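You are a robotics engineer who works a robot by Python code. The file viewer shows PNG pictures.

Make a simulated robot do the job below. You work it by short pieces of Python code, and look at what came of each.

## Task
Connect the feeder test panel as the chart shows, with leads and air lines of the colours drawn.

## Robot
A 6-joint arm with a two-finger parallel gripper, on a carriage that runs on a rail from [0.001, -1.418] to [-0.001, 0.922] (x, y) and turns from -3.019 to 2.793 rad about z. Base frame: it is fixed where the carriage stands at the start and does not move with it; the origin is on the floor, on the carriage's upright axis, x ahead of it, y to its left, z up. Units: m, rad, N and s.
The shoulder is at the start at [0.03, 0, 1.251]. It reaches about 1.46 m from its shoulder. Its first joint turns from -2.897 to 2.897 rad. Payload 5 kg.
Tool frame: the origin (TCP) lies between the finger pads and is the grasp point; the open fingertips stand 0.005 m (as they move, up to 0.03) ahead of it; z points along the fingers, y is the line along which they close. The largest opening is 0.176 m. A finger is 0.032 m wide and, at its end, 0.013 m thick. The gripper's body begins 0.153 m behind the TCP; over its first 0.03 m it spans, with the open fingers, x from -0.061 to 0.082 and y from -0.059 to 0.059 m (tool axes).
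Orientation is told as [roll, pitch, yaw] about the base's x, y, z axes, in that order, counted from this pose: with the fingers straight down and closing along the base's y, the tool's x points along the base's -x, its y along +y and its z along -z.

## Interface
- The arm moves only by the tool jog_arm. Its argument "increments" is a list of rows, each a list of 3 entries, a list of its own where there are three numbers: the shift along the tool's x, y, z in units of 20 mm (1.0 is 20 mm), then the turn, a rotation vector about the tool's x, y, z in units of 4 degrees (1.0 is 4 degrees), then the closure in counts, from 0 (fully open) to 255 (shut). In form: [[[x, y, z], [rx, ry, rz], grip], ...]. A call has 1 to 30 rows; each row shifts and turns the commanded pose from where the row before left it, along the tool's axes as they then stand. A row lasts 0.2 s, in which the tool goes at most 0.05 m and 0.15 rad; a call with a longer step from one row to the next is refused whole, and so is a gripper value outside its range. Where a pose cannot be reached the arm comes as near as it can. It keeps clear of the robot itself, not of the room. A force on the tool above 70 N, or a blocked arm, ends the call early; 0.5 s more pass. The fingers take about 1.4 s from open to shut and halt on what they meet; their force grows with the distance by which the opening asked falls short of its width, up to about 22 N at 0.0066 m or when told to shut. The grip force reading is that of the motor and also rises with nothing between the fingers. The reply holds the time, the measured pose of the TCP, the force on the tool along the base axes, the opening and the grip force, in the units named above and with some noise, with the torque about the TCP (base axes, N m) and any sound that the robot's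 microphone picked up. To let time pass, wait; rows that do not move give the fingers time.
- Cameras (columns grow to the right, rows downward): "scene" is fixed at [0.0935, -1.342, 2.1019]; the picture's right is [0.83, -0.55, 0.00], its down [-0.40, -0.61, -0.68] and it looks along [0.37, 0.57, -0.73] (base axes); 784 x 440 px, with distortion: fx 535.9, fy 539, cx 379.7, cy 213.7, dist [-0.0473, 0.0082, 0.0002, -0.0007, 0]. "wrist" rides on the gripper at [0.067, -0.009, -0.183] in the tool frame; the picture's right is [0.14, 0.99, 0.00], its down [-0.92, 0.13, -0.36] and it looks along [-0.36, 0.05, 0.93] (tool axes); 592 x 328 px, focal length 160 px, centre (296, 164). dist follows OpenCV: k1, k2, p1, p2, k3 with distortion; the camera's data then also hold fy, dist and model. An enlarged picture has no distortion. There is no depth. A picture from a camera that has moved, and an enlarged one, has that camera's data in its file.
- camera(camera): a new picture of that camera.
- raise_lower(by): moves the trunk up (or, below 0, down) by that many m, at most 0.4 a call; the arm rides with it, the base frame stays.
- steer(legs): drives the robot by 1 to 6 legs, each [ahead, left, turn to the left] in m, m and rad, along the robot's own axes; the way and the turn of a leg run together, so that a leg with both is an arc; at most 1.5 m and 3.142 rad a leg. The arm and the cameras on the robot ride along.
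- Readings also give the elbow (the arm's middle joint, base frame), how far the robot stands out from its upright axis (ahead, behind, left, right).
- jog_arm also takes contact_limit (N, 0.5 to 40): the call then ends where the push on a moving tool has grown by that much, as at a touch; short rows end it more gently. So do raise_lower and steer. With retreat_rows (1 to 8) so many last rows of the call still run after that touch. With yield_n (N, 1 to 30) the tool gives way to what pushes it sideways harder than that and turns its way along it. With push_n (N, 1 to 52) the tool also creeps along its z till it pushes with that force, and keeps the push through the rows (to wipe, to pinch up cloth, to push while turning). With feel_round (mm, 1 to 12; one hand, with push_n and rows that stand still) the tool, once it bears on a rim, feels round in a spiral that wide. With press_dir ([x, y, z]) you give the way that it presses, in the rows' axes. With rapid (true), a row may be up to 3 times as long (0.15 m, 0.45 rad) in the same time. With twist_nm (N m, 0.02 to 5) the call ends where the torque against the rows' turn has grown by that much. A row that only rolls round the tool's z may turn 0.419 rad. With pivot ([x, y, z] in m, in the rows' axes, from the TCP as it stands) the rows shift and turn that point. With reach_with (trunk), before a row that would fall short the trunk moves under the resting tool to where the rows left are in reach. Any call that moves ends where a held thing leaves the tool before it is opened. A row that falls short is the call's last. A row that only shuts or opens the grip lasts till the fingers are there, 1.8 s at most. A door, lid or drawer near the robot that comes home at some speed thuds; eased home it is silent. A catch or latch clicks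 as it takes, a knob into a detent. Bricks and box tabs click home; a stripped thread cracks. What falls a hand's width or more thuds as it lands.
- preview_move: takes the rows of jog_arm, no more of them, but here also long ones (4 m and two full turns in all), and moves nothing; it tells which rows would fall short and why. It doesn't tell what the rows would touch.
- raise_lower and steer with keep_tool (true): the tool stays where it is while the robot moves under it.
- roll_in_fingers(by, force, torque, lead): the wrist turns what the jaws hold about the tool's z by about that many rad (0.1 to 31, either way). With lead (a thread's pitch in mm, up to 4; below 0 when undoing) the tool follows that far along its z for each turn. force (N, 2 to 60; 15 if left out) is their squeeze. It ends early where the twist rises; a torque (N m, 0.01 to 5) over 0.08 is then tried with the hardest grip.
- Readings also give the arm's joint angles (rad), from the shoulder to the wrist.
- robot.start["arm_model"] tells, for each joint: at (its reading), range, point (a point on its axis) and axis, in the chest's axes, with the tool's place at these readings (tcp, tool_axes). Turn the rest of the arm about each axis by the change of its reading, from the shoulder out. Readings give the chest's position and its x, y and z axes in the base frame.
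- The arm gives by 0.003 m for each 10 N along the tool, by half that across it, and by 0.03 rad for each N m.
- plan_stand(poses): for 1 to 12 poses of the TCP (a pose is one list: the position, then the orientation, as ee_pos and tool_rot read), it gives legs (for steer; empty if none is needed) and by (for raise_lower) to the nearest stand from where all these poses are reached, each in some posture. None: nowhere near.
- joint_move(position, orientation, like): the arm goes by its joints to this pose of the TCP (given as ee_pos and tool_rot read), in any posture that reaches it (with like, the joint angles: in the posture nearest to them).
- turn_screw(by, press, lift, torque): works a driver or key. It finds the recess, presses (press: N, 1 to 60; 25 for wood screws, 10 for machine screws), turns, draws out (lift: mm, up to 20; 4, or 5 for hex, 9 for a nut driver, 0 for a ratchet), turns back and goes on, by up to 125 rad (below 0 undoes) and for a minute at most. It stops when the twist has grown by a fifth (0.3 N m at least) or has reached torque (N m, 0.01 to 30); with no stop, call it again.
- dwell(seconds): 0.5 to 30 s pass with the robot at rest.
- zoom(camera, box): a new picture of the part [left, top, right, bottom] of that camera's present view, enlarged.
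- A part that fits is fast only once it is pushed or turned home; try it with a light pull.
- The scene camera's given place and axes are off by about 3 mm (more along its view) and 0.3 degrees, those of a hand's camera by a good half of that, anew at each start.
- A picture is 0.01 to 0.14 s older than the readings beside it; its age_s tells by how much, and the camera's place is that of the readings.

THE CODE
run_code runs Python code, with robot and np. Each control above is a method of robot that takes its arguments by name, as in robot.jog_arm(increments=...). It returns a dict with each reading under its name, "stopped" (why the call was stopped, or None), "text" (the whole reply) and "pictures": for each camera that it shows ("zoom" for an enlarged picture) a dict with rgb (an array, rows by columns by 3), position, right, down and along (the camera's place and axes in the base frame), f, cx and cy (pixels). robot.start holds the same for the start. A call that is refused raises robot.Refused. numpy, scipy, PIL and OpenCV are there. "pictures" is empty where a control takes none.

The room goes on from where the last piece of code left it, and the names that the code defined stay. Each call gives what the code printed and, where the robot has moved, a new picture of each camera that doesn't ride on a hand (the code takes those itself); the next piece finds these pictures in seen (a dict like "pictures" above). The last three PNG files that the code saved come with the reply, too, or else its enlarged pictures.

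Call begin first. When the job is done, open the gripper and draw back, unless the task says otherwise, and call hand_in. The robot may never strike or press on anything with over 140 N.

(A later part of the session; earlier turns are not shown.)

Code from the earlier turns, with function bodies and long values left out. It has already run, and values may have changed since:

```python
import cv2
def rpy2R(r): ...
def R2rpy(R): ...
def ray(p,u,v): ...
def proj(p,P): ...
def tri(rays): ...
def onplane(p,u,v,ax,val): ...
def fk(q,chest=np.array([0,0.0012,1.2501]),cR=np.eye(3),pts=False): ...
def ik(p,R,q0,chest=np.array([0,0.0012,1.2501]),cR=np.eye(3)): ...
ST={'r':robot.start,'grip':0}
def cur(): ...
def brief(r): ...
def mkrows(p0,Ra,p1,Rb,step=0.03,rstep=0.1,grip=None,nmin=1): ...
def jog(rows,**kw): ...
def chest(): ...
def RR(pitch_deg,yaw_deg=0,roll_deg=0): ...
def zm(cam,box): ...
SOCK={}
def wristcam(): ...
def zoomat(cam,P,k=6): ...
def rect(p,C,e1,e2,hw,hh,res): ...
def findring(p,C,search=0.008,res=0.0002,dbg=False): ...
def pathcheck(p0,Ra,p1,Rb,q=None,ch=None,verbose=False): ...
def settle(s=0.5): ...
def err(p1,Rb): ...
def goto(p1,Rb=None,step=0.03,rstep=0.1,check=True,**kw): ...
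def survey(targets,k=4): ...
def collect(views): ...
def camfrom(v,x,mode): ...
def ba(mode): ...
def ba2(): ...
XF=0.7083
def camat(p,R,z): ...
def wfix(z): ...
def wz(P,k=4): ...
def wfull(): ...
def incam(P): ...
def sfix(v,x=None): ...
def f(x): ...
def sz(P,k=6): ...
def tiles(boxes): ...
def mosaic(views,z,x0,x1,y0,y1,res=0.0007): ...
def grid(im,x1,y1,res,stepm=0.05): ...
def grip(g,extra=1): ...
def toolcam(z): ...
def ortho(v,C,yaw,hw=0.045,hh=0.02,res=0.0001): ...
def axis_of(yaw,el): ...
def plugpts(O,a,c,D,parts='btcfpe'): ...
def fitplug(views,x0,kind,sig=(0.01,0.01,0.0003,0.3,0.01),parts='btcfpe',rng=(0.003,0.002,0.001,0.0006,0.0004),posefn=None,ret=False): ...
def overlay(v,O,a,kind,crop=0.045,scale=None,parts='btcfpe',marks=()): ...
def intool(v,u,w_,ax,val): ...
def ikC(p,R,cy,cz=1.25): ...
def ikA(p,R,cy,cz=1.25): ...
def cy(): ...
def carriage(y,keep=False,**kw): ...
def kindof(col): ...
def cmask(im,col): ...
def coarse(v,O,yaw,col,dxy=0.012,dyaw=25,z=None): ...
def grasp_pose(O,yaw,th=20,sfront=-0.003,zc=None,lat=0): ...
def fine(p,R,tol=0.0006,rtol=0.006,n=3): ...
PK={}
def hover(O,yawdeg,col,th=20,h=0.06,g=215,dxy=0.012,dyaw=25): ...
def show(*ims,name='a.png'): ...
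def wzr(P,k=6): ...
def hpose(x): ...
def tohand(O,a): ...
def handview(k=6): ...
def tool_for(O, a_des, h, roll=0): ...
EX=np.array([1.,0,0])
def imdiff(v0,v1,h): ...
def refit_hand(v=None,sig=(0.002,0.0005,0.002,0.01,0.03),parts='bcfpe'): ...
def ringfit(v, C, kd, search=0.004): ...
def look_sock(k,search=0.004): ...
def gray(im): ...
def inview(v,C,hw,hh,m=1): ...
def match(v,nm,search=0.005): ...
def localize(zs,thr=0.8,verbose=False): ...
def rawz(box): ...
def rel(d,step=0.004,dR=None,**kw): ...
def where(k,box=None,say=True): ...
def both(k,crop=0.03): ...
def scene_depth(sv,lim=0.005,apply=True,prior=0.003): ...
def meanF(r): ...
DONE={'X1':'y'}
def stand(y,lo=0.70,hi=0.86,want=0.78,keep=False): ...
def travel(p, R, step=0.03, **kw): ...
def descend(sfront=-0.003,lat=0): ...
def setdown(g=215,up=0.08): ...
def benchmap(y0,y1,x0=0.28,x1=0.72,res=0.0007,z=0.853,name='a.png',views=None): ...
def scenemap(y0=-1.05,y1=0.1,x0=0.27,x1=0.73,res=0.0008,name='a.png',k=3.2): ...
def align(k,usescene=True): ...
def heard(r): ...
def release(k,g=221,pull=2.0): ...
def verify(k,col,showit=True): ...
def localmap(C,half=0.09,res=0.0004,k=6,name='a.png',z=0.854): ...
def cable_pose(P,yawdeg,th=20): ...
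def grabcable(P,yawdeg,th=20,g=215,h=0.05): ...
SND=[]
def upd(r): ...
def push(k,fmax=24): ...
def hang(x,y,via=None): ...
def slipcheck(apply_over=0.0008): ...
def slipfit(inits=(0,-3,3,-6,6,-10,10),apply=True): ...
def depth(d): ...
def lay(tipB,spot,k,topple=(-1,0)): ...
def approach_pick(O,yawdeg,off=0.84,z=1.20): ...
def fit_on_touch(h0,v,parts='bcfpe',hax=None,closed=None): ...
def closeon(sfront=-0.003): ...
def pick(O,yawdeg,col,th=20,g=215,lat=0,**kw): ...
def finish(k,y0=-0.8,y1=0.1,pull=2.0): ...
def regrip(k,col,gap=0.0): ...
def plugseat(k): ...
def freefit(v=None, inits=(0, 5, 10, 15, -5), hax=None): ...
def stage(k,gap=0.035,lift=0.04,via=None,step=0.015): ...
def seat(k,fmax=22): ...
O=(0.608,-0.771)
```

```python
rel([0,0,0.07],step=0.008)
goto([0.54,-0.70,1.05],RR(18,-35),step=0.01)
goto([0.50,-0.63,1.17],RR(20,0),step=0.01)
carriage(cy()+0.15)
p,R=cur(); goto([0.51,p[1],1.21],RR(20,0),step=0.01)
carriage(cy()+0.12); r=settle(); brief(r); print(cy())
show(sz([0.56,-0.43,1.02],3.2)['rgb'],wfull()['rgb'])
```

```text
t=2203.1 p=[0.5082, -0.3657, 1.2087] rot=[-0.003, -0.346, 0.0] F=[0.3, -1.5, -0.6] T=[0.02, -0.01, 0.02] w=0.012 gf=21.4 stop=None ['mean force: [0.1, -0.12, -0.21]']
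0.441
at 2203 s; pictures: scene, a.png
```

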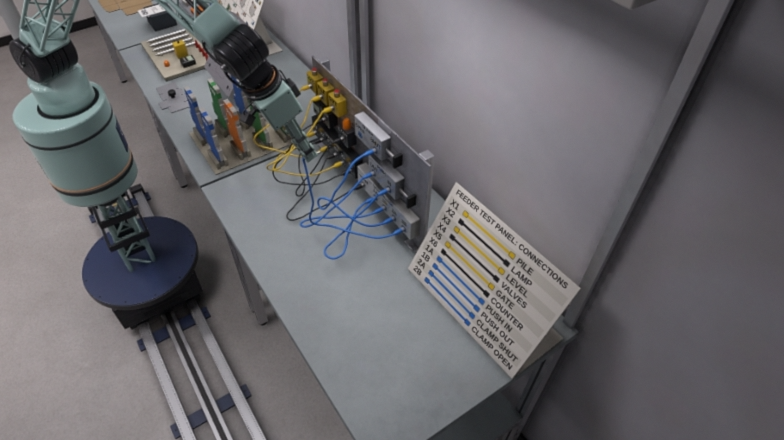

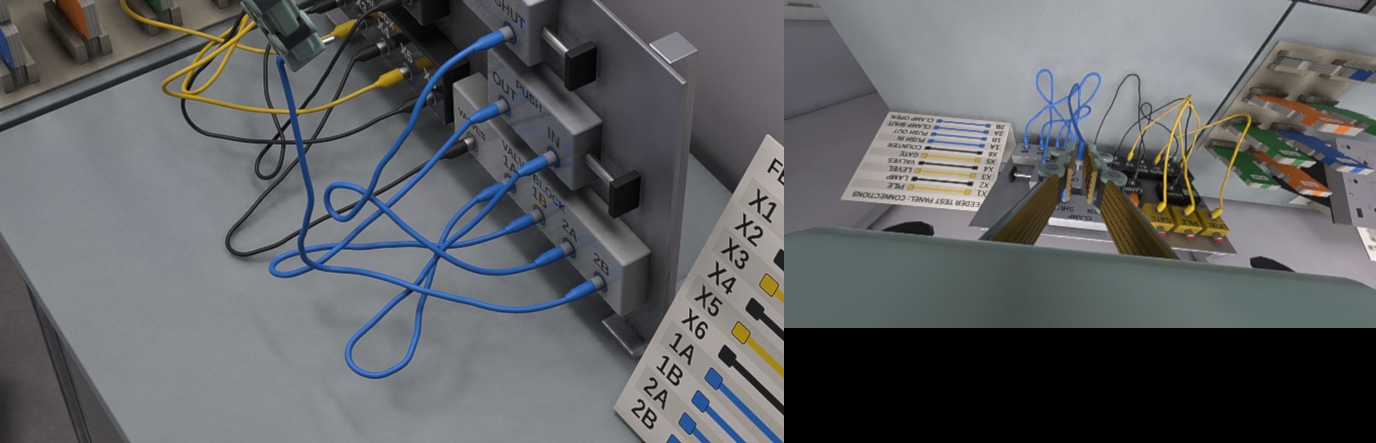

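```python
carriage(cy()+0.065)
print(stage('OPEN',lift=0,step=0.008)); print(cy()-cur()[0][1]); brief(settle())
```

```text
OPEN tip-sock mm [-35.21   0.12   0.21] axis [1. 1.] n=14 rms=0.07 d=[ 1.04 -0.08  0.01]
slip: along -0.06 lat -0.11 ang [-0.5 -0.6] tip [-0.06 -0.41 -0.35] {'rms': 0.09776520150510686, 'n': 41, 'N': 45}
OPEN tip-sock mm [-13.05   0.22   0.63] axis [0. 0.] n=12 rms=0.06 d=[ 0.41 -0.17  0.26]
OPEN tip-sock mm [-4.76 -0.82 -0.22] axis [1. 1.] n=11 rms=0.07 d=[-0.33  0.08 -1.03]
depth fix mm 1.2 per edge [np.float64(-5.0), np.float64(2.1), np.float64(-1.4)] score [2.3 5.4 3.4]
True
0.8089999999999999
t=2213.8 p=[0.6633, -0.3037, 1.1528] rot=[0.002, -0.355, 0.0] F=[0.4, 0.0, 0.0] T=[0.0, 0.03, 0.0] w=0.012 gf=21.8 stop=None ['mean force: [-0.1, 0.02, -0.83]']
at 2214 s; pictures: scene, a.png
```

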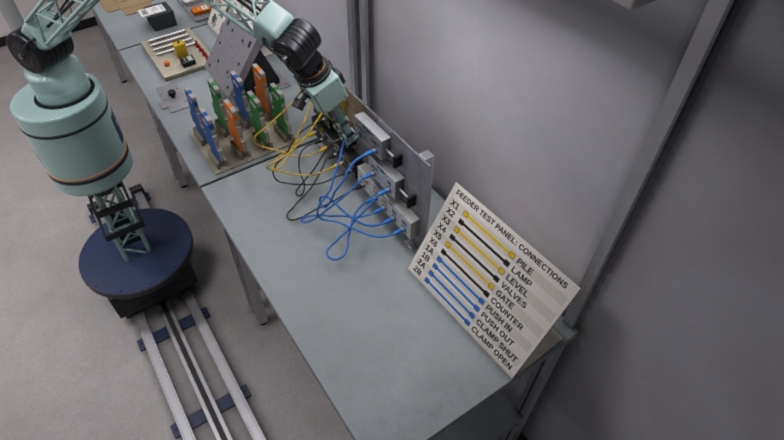

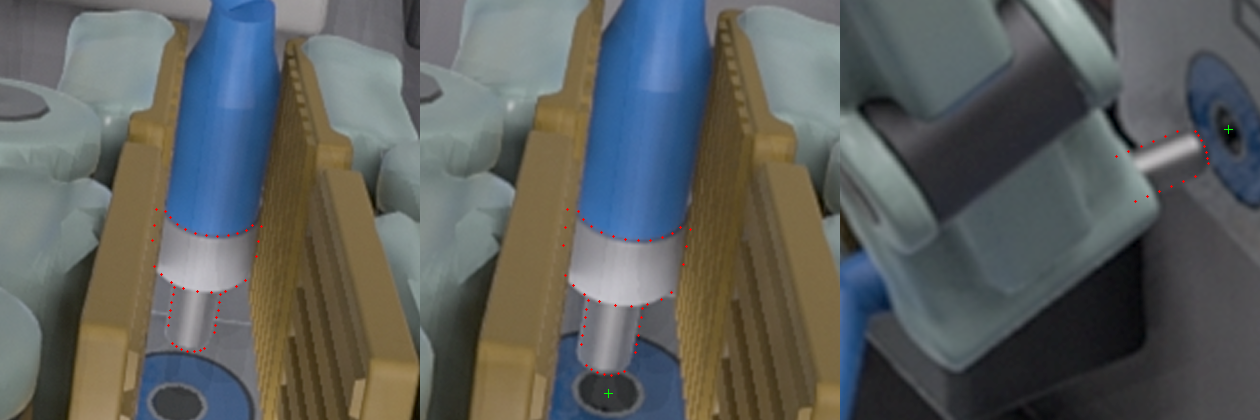

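```python
im=slipfit(inits=(0,-2,2)); PK['e']=where('OPEN')[0]
finish('OPEN',y0=-1.05,y1=0.1); print(SND[-2:])
```

```text
0 [ 0.05 -0.09] [-0.2  0.6] {'rms': 0.05270586705820768, 'n': 51, 'N': 51} 32.0
-2 [ 0.04 -0.09] [-0.2  0.5] {'rms': 0.05639836686821608, 'n': 51, 'N': 51} 32.0
2 [ 0.07 -0.09] [-0.2  0.6] {'rms': 0.058362267797279044, 'n': 51, 'N': 51} 32.0
OPEN tip-sock mm [-4.72 -1.01 -0.54] axis [-2. -9.] n=11 rms=0.07 d=[-0.33  0.08 -1.04]
OPEN tip-sock mm [-1.88  1.01 -0.13] axis [-3. -9.] n=12 rms=0.1 d=[-0.68  0.11 -0.71]
OPEN tip-sock mm [-2.51  0.14 -0.15] axis [-2. -8.] n=13 rms=0.11 d=[0.97 1.03 0.24]
OPEN tip-sock mm [ 6.32 -0.06 -0.37] axis [ -2. -14.] n=10 rms=0.1 d=[ 0.46 -0.33  0.05]
push False [-2.97  0.41 -0.2 ]
   >> 2223.9 heard: snap
OPEN tip-sock mm [14.48 -0.21 -0.71] axis [ -2. -27.] n=9 rms=0.06 d=[ 0.38  0.08 -0.29]
forces [[-4.6, 0.2, 1.2], [-8.8, 0.2, -1.1], [-9.0, -1.1, 0.5], [-11.3, -1.2, -1.6], [-16.8, 1.5, 0.1]]
pushed True
OPEN tip-sock mm [14.46 -0.13 -0.5 ] axis [ -2. -10.] n=10 rms=0.06 d=[ 0.29  0.04 -0.25]
pull test [-4.9, -0.0, 3.7]
OPEN seat mm [-0.1 -0.  -0. ] [ 0.  -0.1] {'rms': 0.08460379631896664, 'n': 35, 'N': 35} 7
released True
[(2156.3, 'heard: snap'), (2223.9, 'heard: snap')]
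at 2236 s; pictures: scene, a.png, m.png
```

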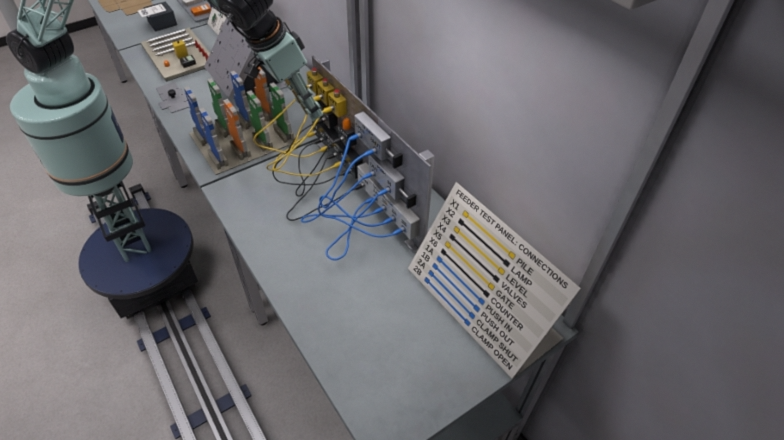

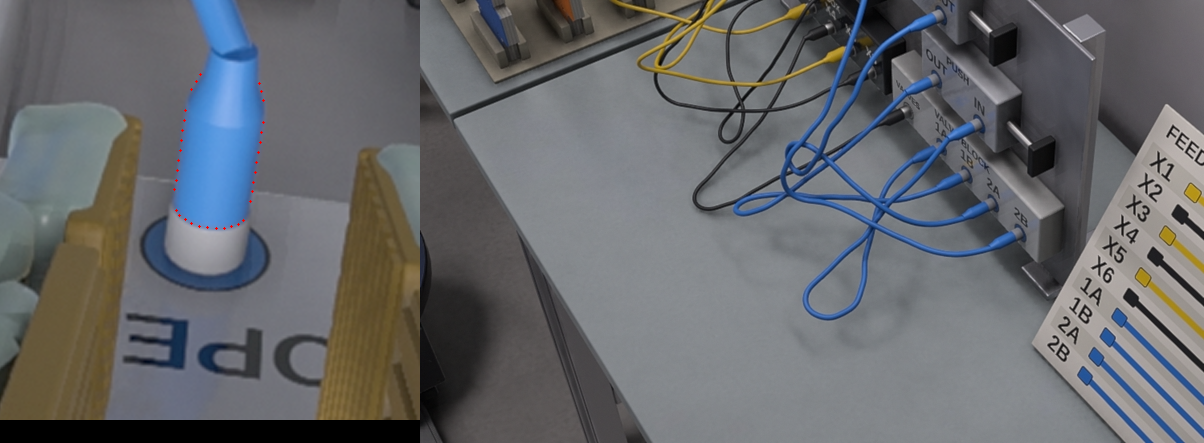

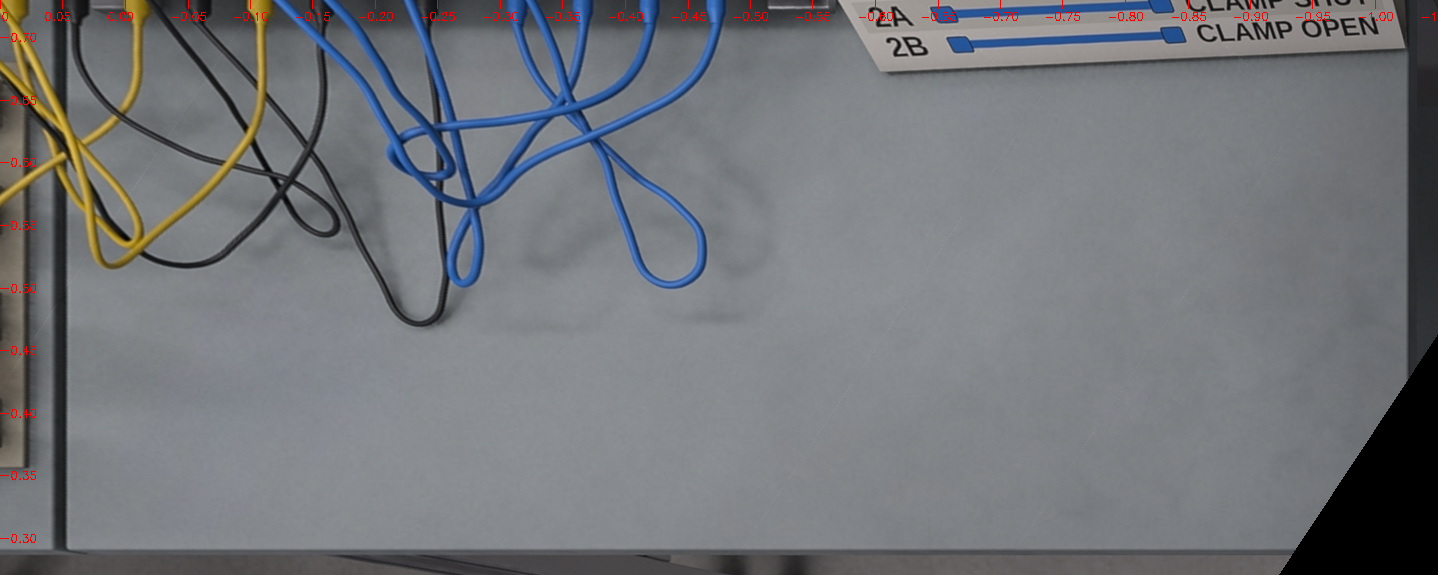

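```python
grip(0)
def survey(keys):
    pv,Rv,info=localize([rawz([60,20,532,282])]); ims=[]; print('patches',info['n'],info['rms'],info['d'])
    for k in keys:
        col=DONE[k]; kd=kindof(col)
        z=zoomat('wrist',SOCK[k]-EX*0.012,6); z['f0']=z['f']; v=camat(pv,Rv,z)
        try:
            x,q=fitplug([v],np.r_[SOCK[k],0,0],kd,sig=(0.003,0.0005,0.0002,0.02,0.02),parts='btc')
            print(k,col,'seat mm',round((x[0]-XF)*1000,1),'rms',round(q['rms'],2),q['n'],'/',q['N'])
        except Exception as e: print(k,'fit failed',e)
        im=overlay(v,SOCK[k],EX,kd,parts='btc'); ims.append(cv2.resize(np.asarray(im),(300,300)))
    return ims
import cv2
goto([0.60,-0.42,1.27],RR(12,0)); settle()
i1=survey(['2B','2A','1B','1A','IN','OUT','SHUT','OPEN'])
from PIL import Image
Image.fromarray(np.vstack([np.hstack(i1[:4]),np.hstack(i1[4:])])).save('a.png')
show(sz([0.80,-0.80,1.0],3)['rgb'],sz([0.64,-0.40,1.02],4)['rgb'],name='m.png')
```

```text
patches 2 0.08 [0.02 0.13 0.2 ]
2B b seat mm -0.4 rms 0.13 35 / 35
2A b seat mm -0.2 rms 0.01 35 / 35
1B b seat mm -0.1 rms 0.13 35 / 35
1A b seat mm -0.3 rms 0.13 35 / 35
IN b seat mm -0.4 rms 0.11 35 / 35
OUT b seat mm -0.0 rms 0.12 34 / 35
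SHUT b seat mm -0.1 rms 0.01 35 / 35
OPEN b seat mm 0.2 rms 0.09 35 / 35
at 2239 s; pictures: scene, a.png, m.png
```

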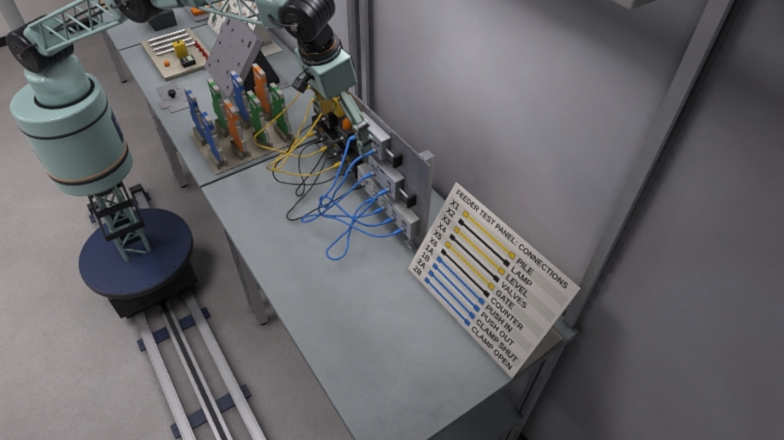

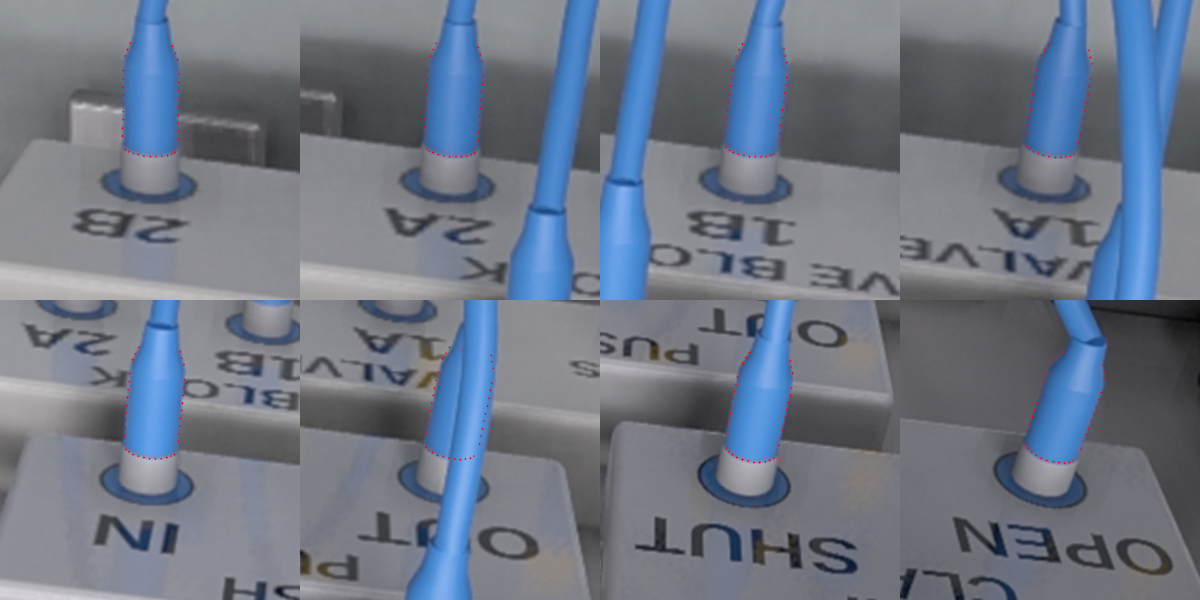

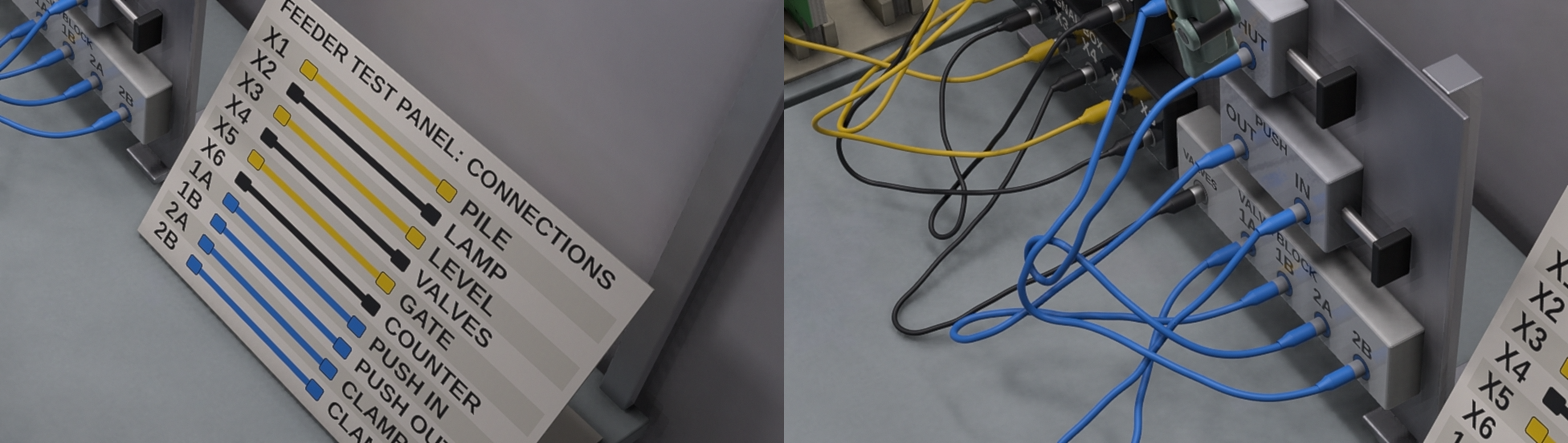

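```python
goto([0.58,-0.42,1.30],RR(12,0)); carriage(cy()+0.12)
goto([0.59,-0.21,1.29],RR(12,0)); settle()
i2=survey(['VALVES','X6','X5','X4','LAMP','GATE']); w1=wfix(zm('wrist',[120,10,480,210]))
carriage(cy()+0.15); settle()
i3=survey(['X3','X2','X1','COUNTER','PILE','LEVEL']); w2=wfix(zm('wrist',[120,10,480,210]))
Image.fromarray(np.vstack([np.hstack(i2),np.hstack(i3)])).save('a.png')
show(w1['rgb'],w2['rgb'],name='m.png')
```

```text
patches 2 0.01 [ 0.5  -0.23  0.54]
VALVES k seat mm -0.7 rms 0.14 35 / 35
X6 k seat mm -0.8 rms 0.17 35 / 35
X5 y seat mm -0.8 rms 0.17 35 / 35
X4 k seat mm -0.8 rms 0.15 35 / 35
LAMP k seat mm -0.8 rms 0.12 35 / 35
GATE y seat mm -0.2 rms 0.0 35 / 35
patches 3 0.03 [ 0.67 -1.07  0.2 ]
X3 y seat mm -0.4 rms 0.2 35 / 35
X2 k seat mm -0.4 rms 0.15 35 / 35
X1 y seat mm -0.1 rms 0.26 35 / 35
COUNTER k seat mm -0.2 rms 0.2 33 / 35
PILE y seat mm -0.3 rms 0.1 35 / 35
LEVEL y seat mm -0.3 rms 0.01 35 / 35
at 2246 s; pictures: scene, a.png, m.png
```

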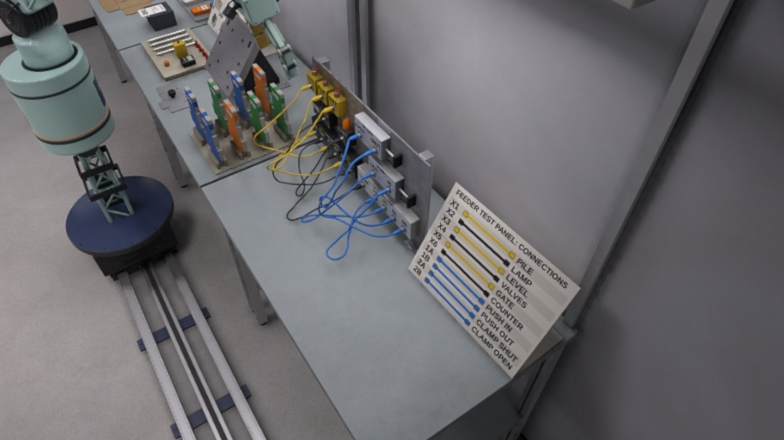

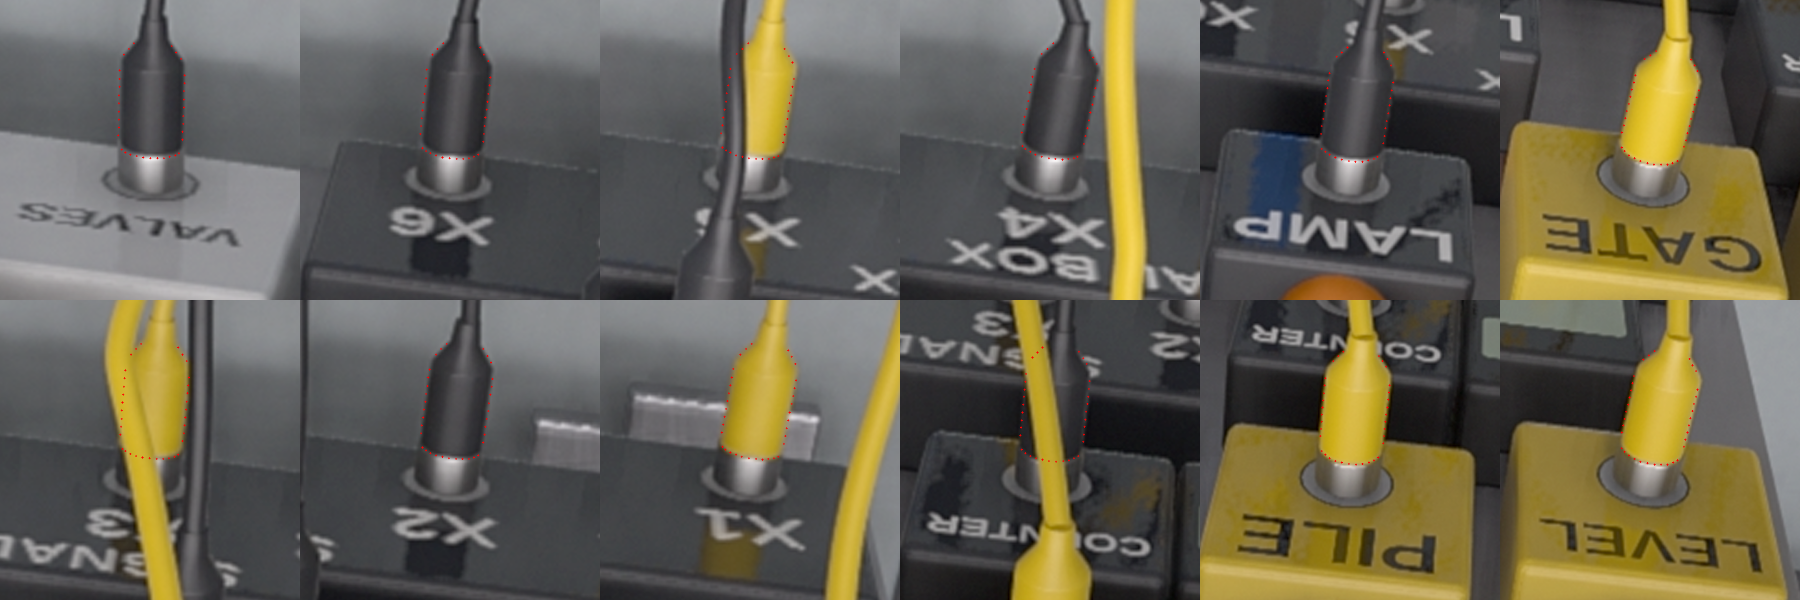

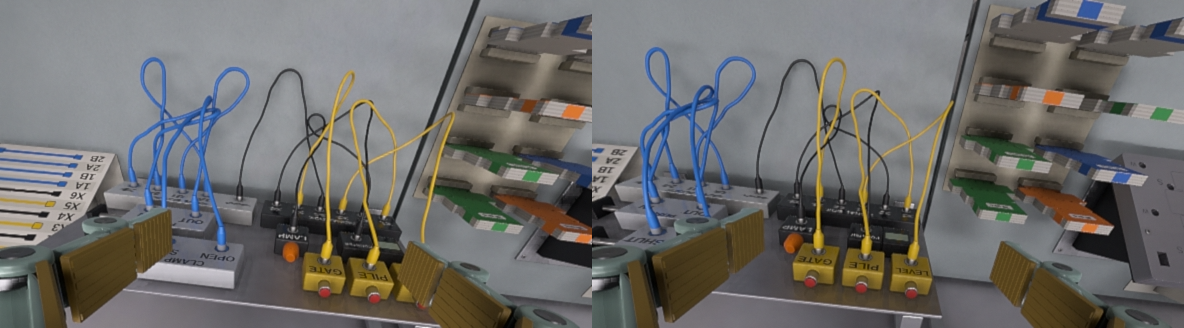

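```python
print('pose A'); _=survey(['X2','X3','X4','X5','X6','LAMP','VALVES'])
wA=wfix(zm('wrist',[215,40,425,156])); wB=wfix(zm('wrist',[215,110,425,226]))
carriage(cy()-0.20); settle()
print('pose B'); _=survey(['1B','1A','VALVES','X6','X5','X4','LAMP'])
wC=wfix(zm('wrist',[160,35,370,151])); wD=wfix(zm('wrist',[160,105,370,221]))
Image.fromarray(np.vstack([np.hstack([wA['rgb'],wC['rgb']]),np.hstack([wB['rgb'],wD['rgb']])])).save('a.png')
```

```text
pose A
patches 3 0.02 [ 0.67 -1.08  0.2 ]
X2 k seat mm -0.4 rms 0.15 35 / 35
X3 y seat mm -0.4 rms 0.15 35 / 35
X4 k seat mm -0.4 rms 0.15 35 / 35
X5 y seat mm -0.5 rms 0.17 34 / 35
X6 k seat mm -0.5 rms 0.13 34 / 35
LAMP k seat mm -0.5 rms 0.12 35 / 35
VALVES k seat mm -0.4 rms 0.16 35 / 35
pose B
patches 3 0.06 [-0.05 -0.79  0.07]
1B b seat mm 0.2 rms 0.19 35 / 35
1A b seat mm -0.1 rms 0.02 35 / 35
VALVES k seat mm -0.1 rms 0.16 35 / 35
X6 k seat mm -0.0 rms 0.15 35 / 35
X5 y seat mm -0.1 rms 0.16 35 / 35
X4 k seat mm 0.0 rms 0.15 35 / 35
LAMP k seat mm -0.4 rms 0.13 35 / 35
at 2248 s; pictures: scene, a.png
```

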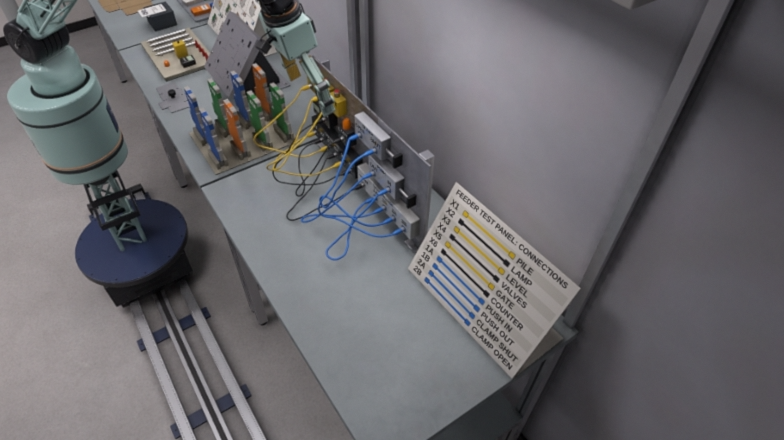

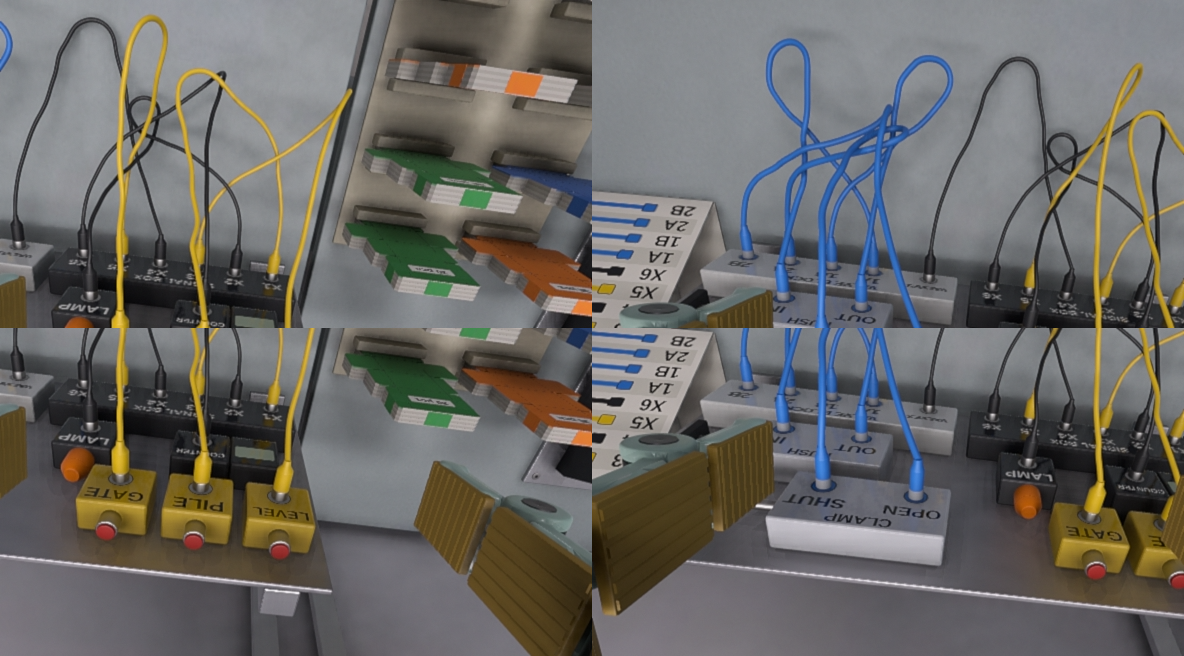

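```python
p,R=cur(); goto([0.42,p[1],1.42],RR(15,0)); r=settle(3.0); brief(r)
now=robot.camera(camera='scene')['pictures']['scene']['rgb']; st=robot.start['pictures']['scene']['rgb']
Image.fromarray(np.vstack([cv2.resize(np.asarray(st)[0:400,120:620],None,fx=1.6,fy=1.6),cv2.resize(np.asarray(now)[0:400,120:620],None,fx=1.6,fy=1.6)])).save('a.png')
show(sz([0.64,-0.40,1.02],4)['rgb'],sz([0.64,-0.08,1.02],5)['rgb'],name='m.png'); print(len(DONE),SND[-3:])
```

```text
t=2253.9 p=[0.4203, -0.2582, 1.4199] rot=[-0.002, -0.262, -0.001] F=[-0.3, 0.6, 1.2] T=[-0.03, 0.0, -0.01] w=0.1759 gf=0.0 stop=None ['mean force: [-0.1, 0.04, -0.02]']
20 [(2098.6, 'heard: snap'), (2156.3, 'heard: snap'), (2223.9, 'heard: snap')]
at 2254 s; pictures: scene, a.png, m.png
```

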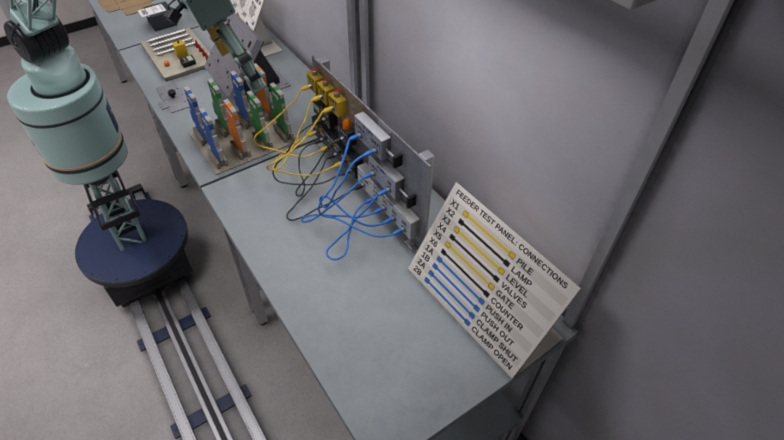

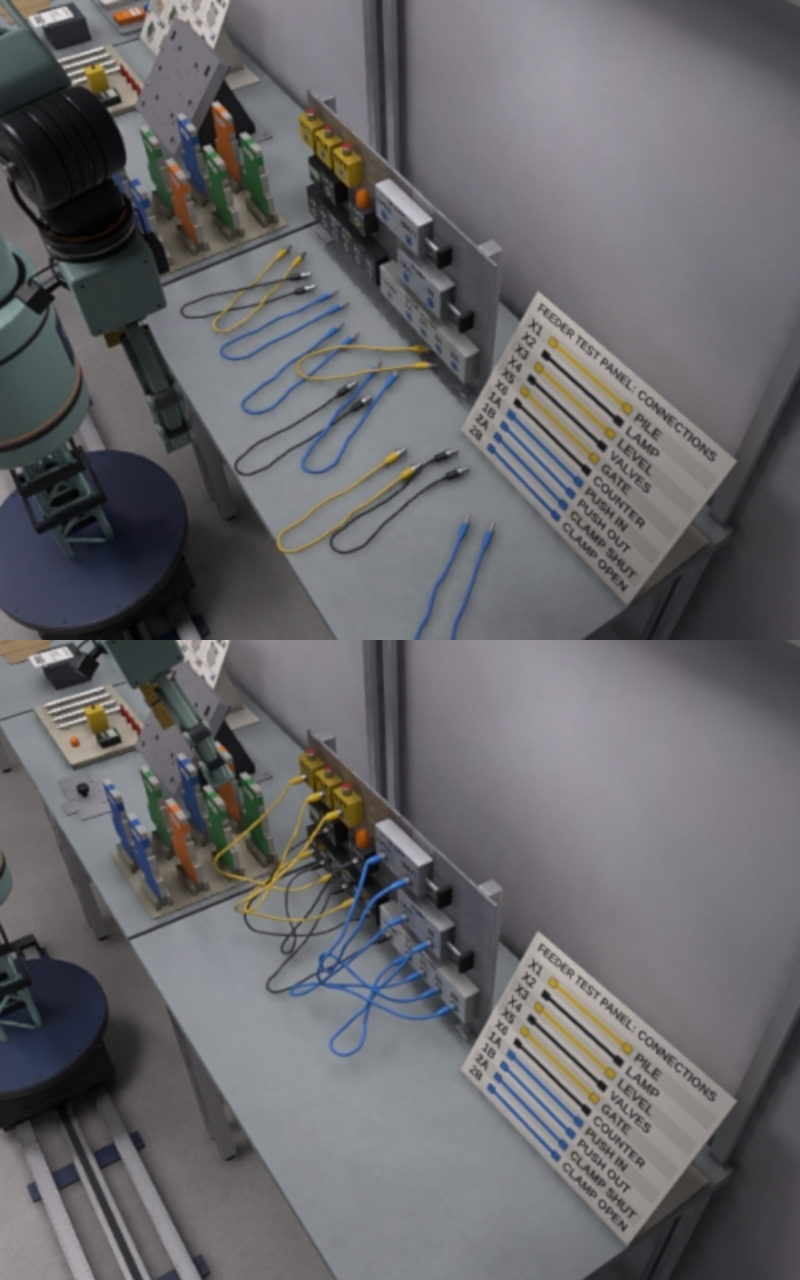

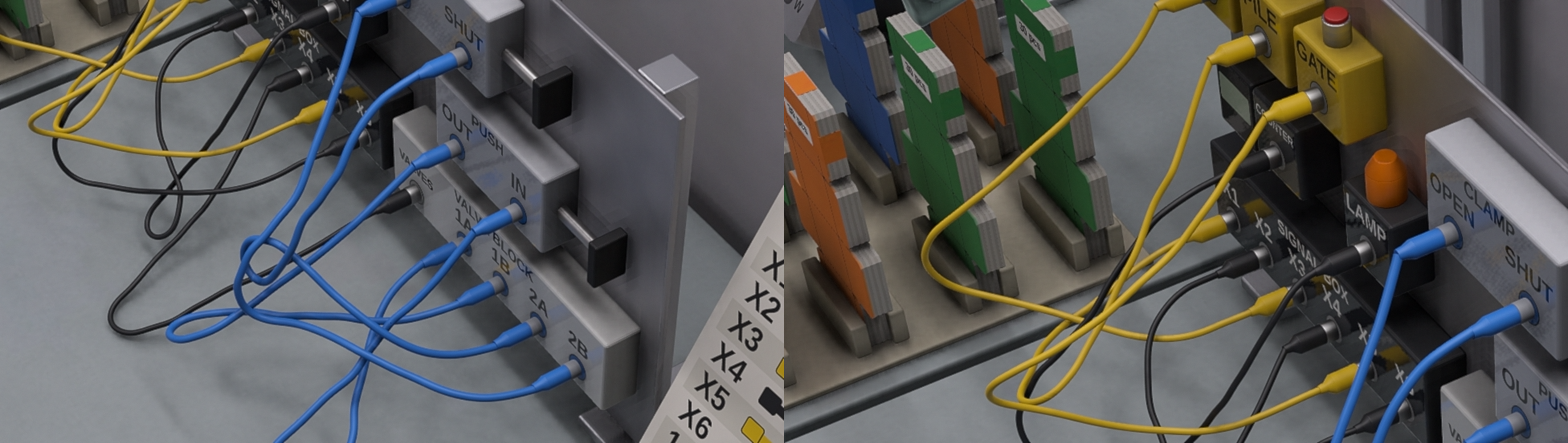

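Request:
hand_in()

```text
Handed in.
```

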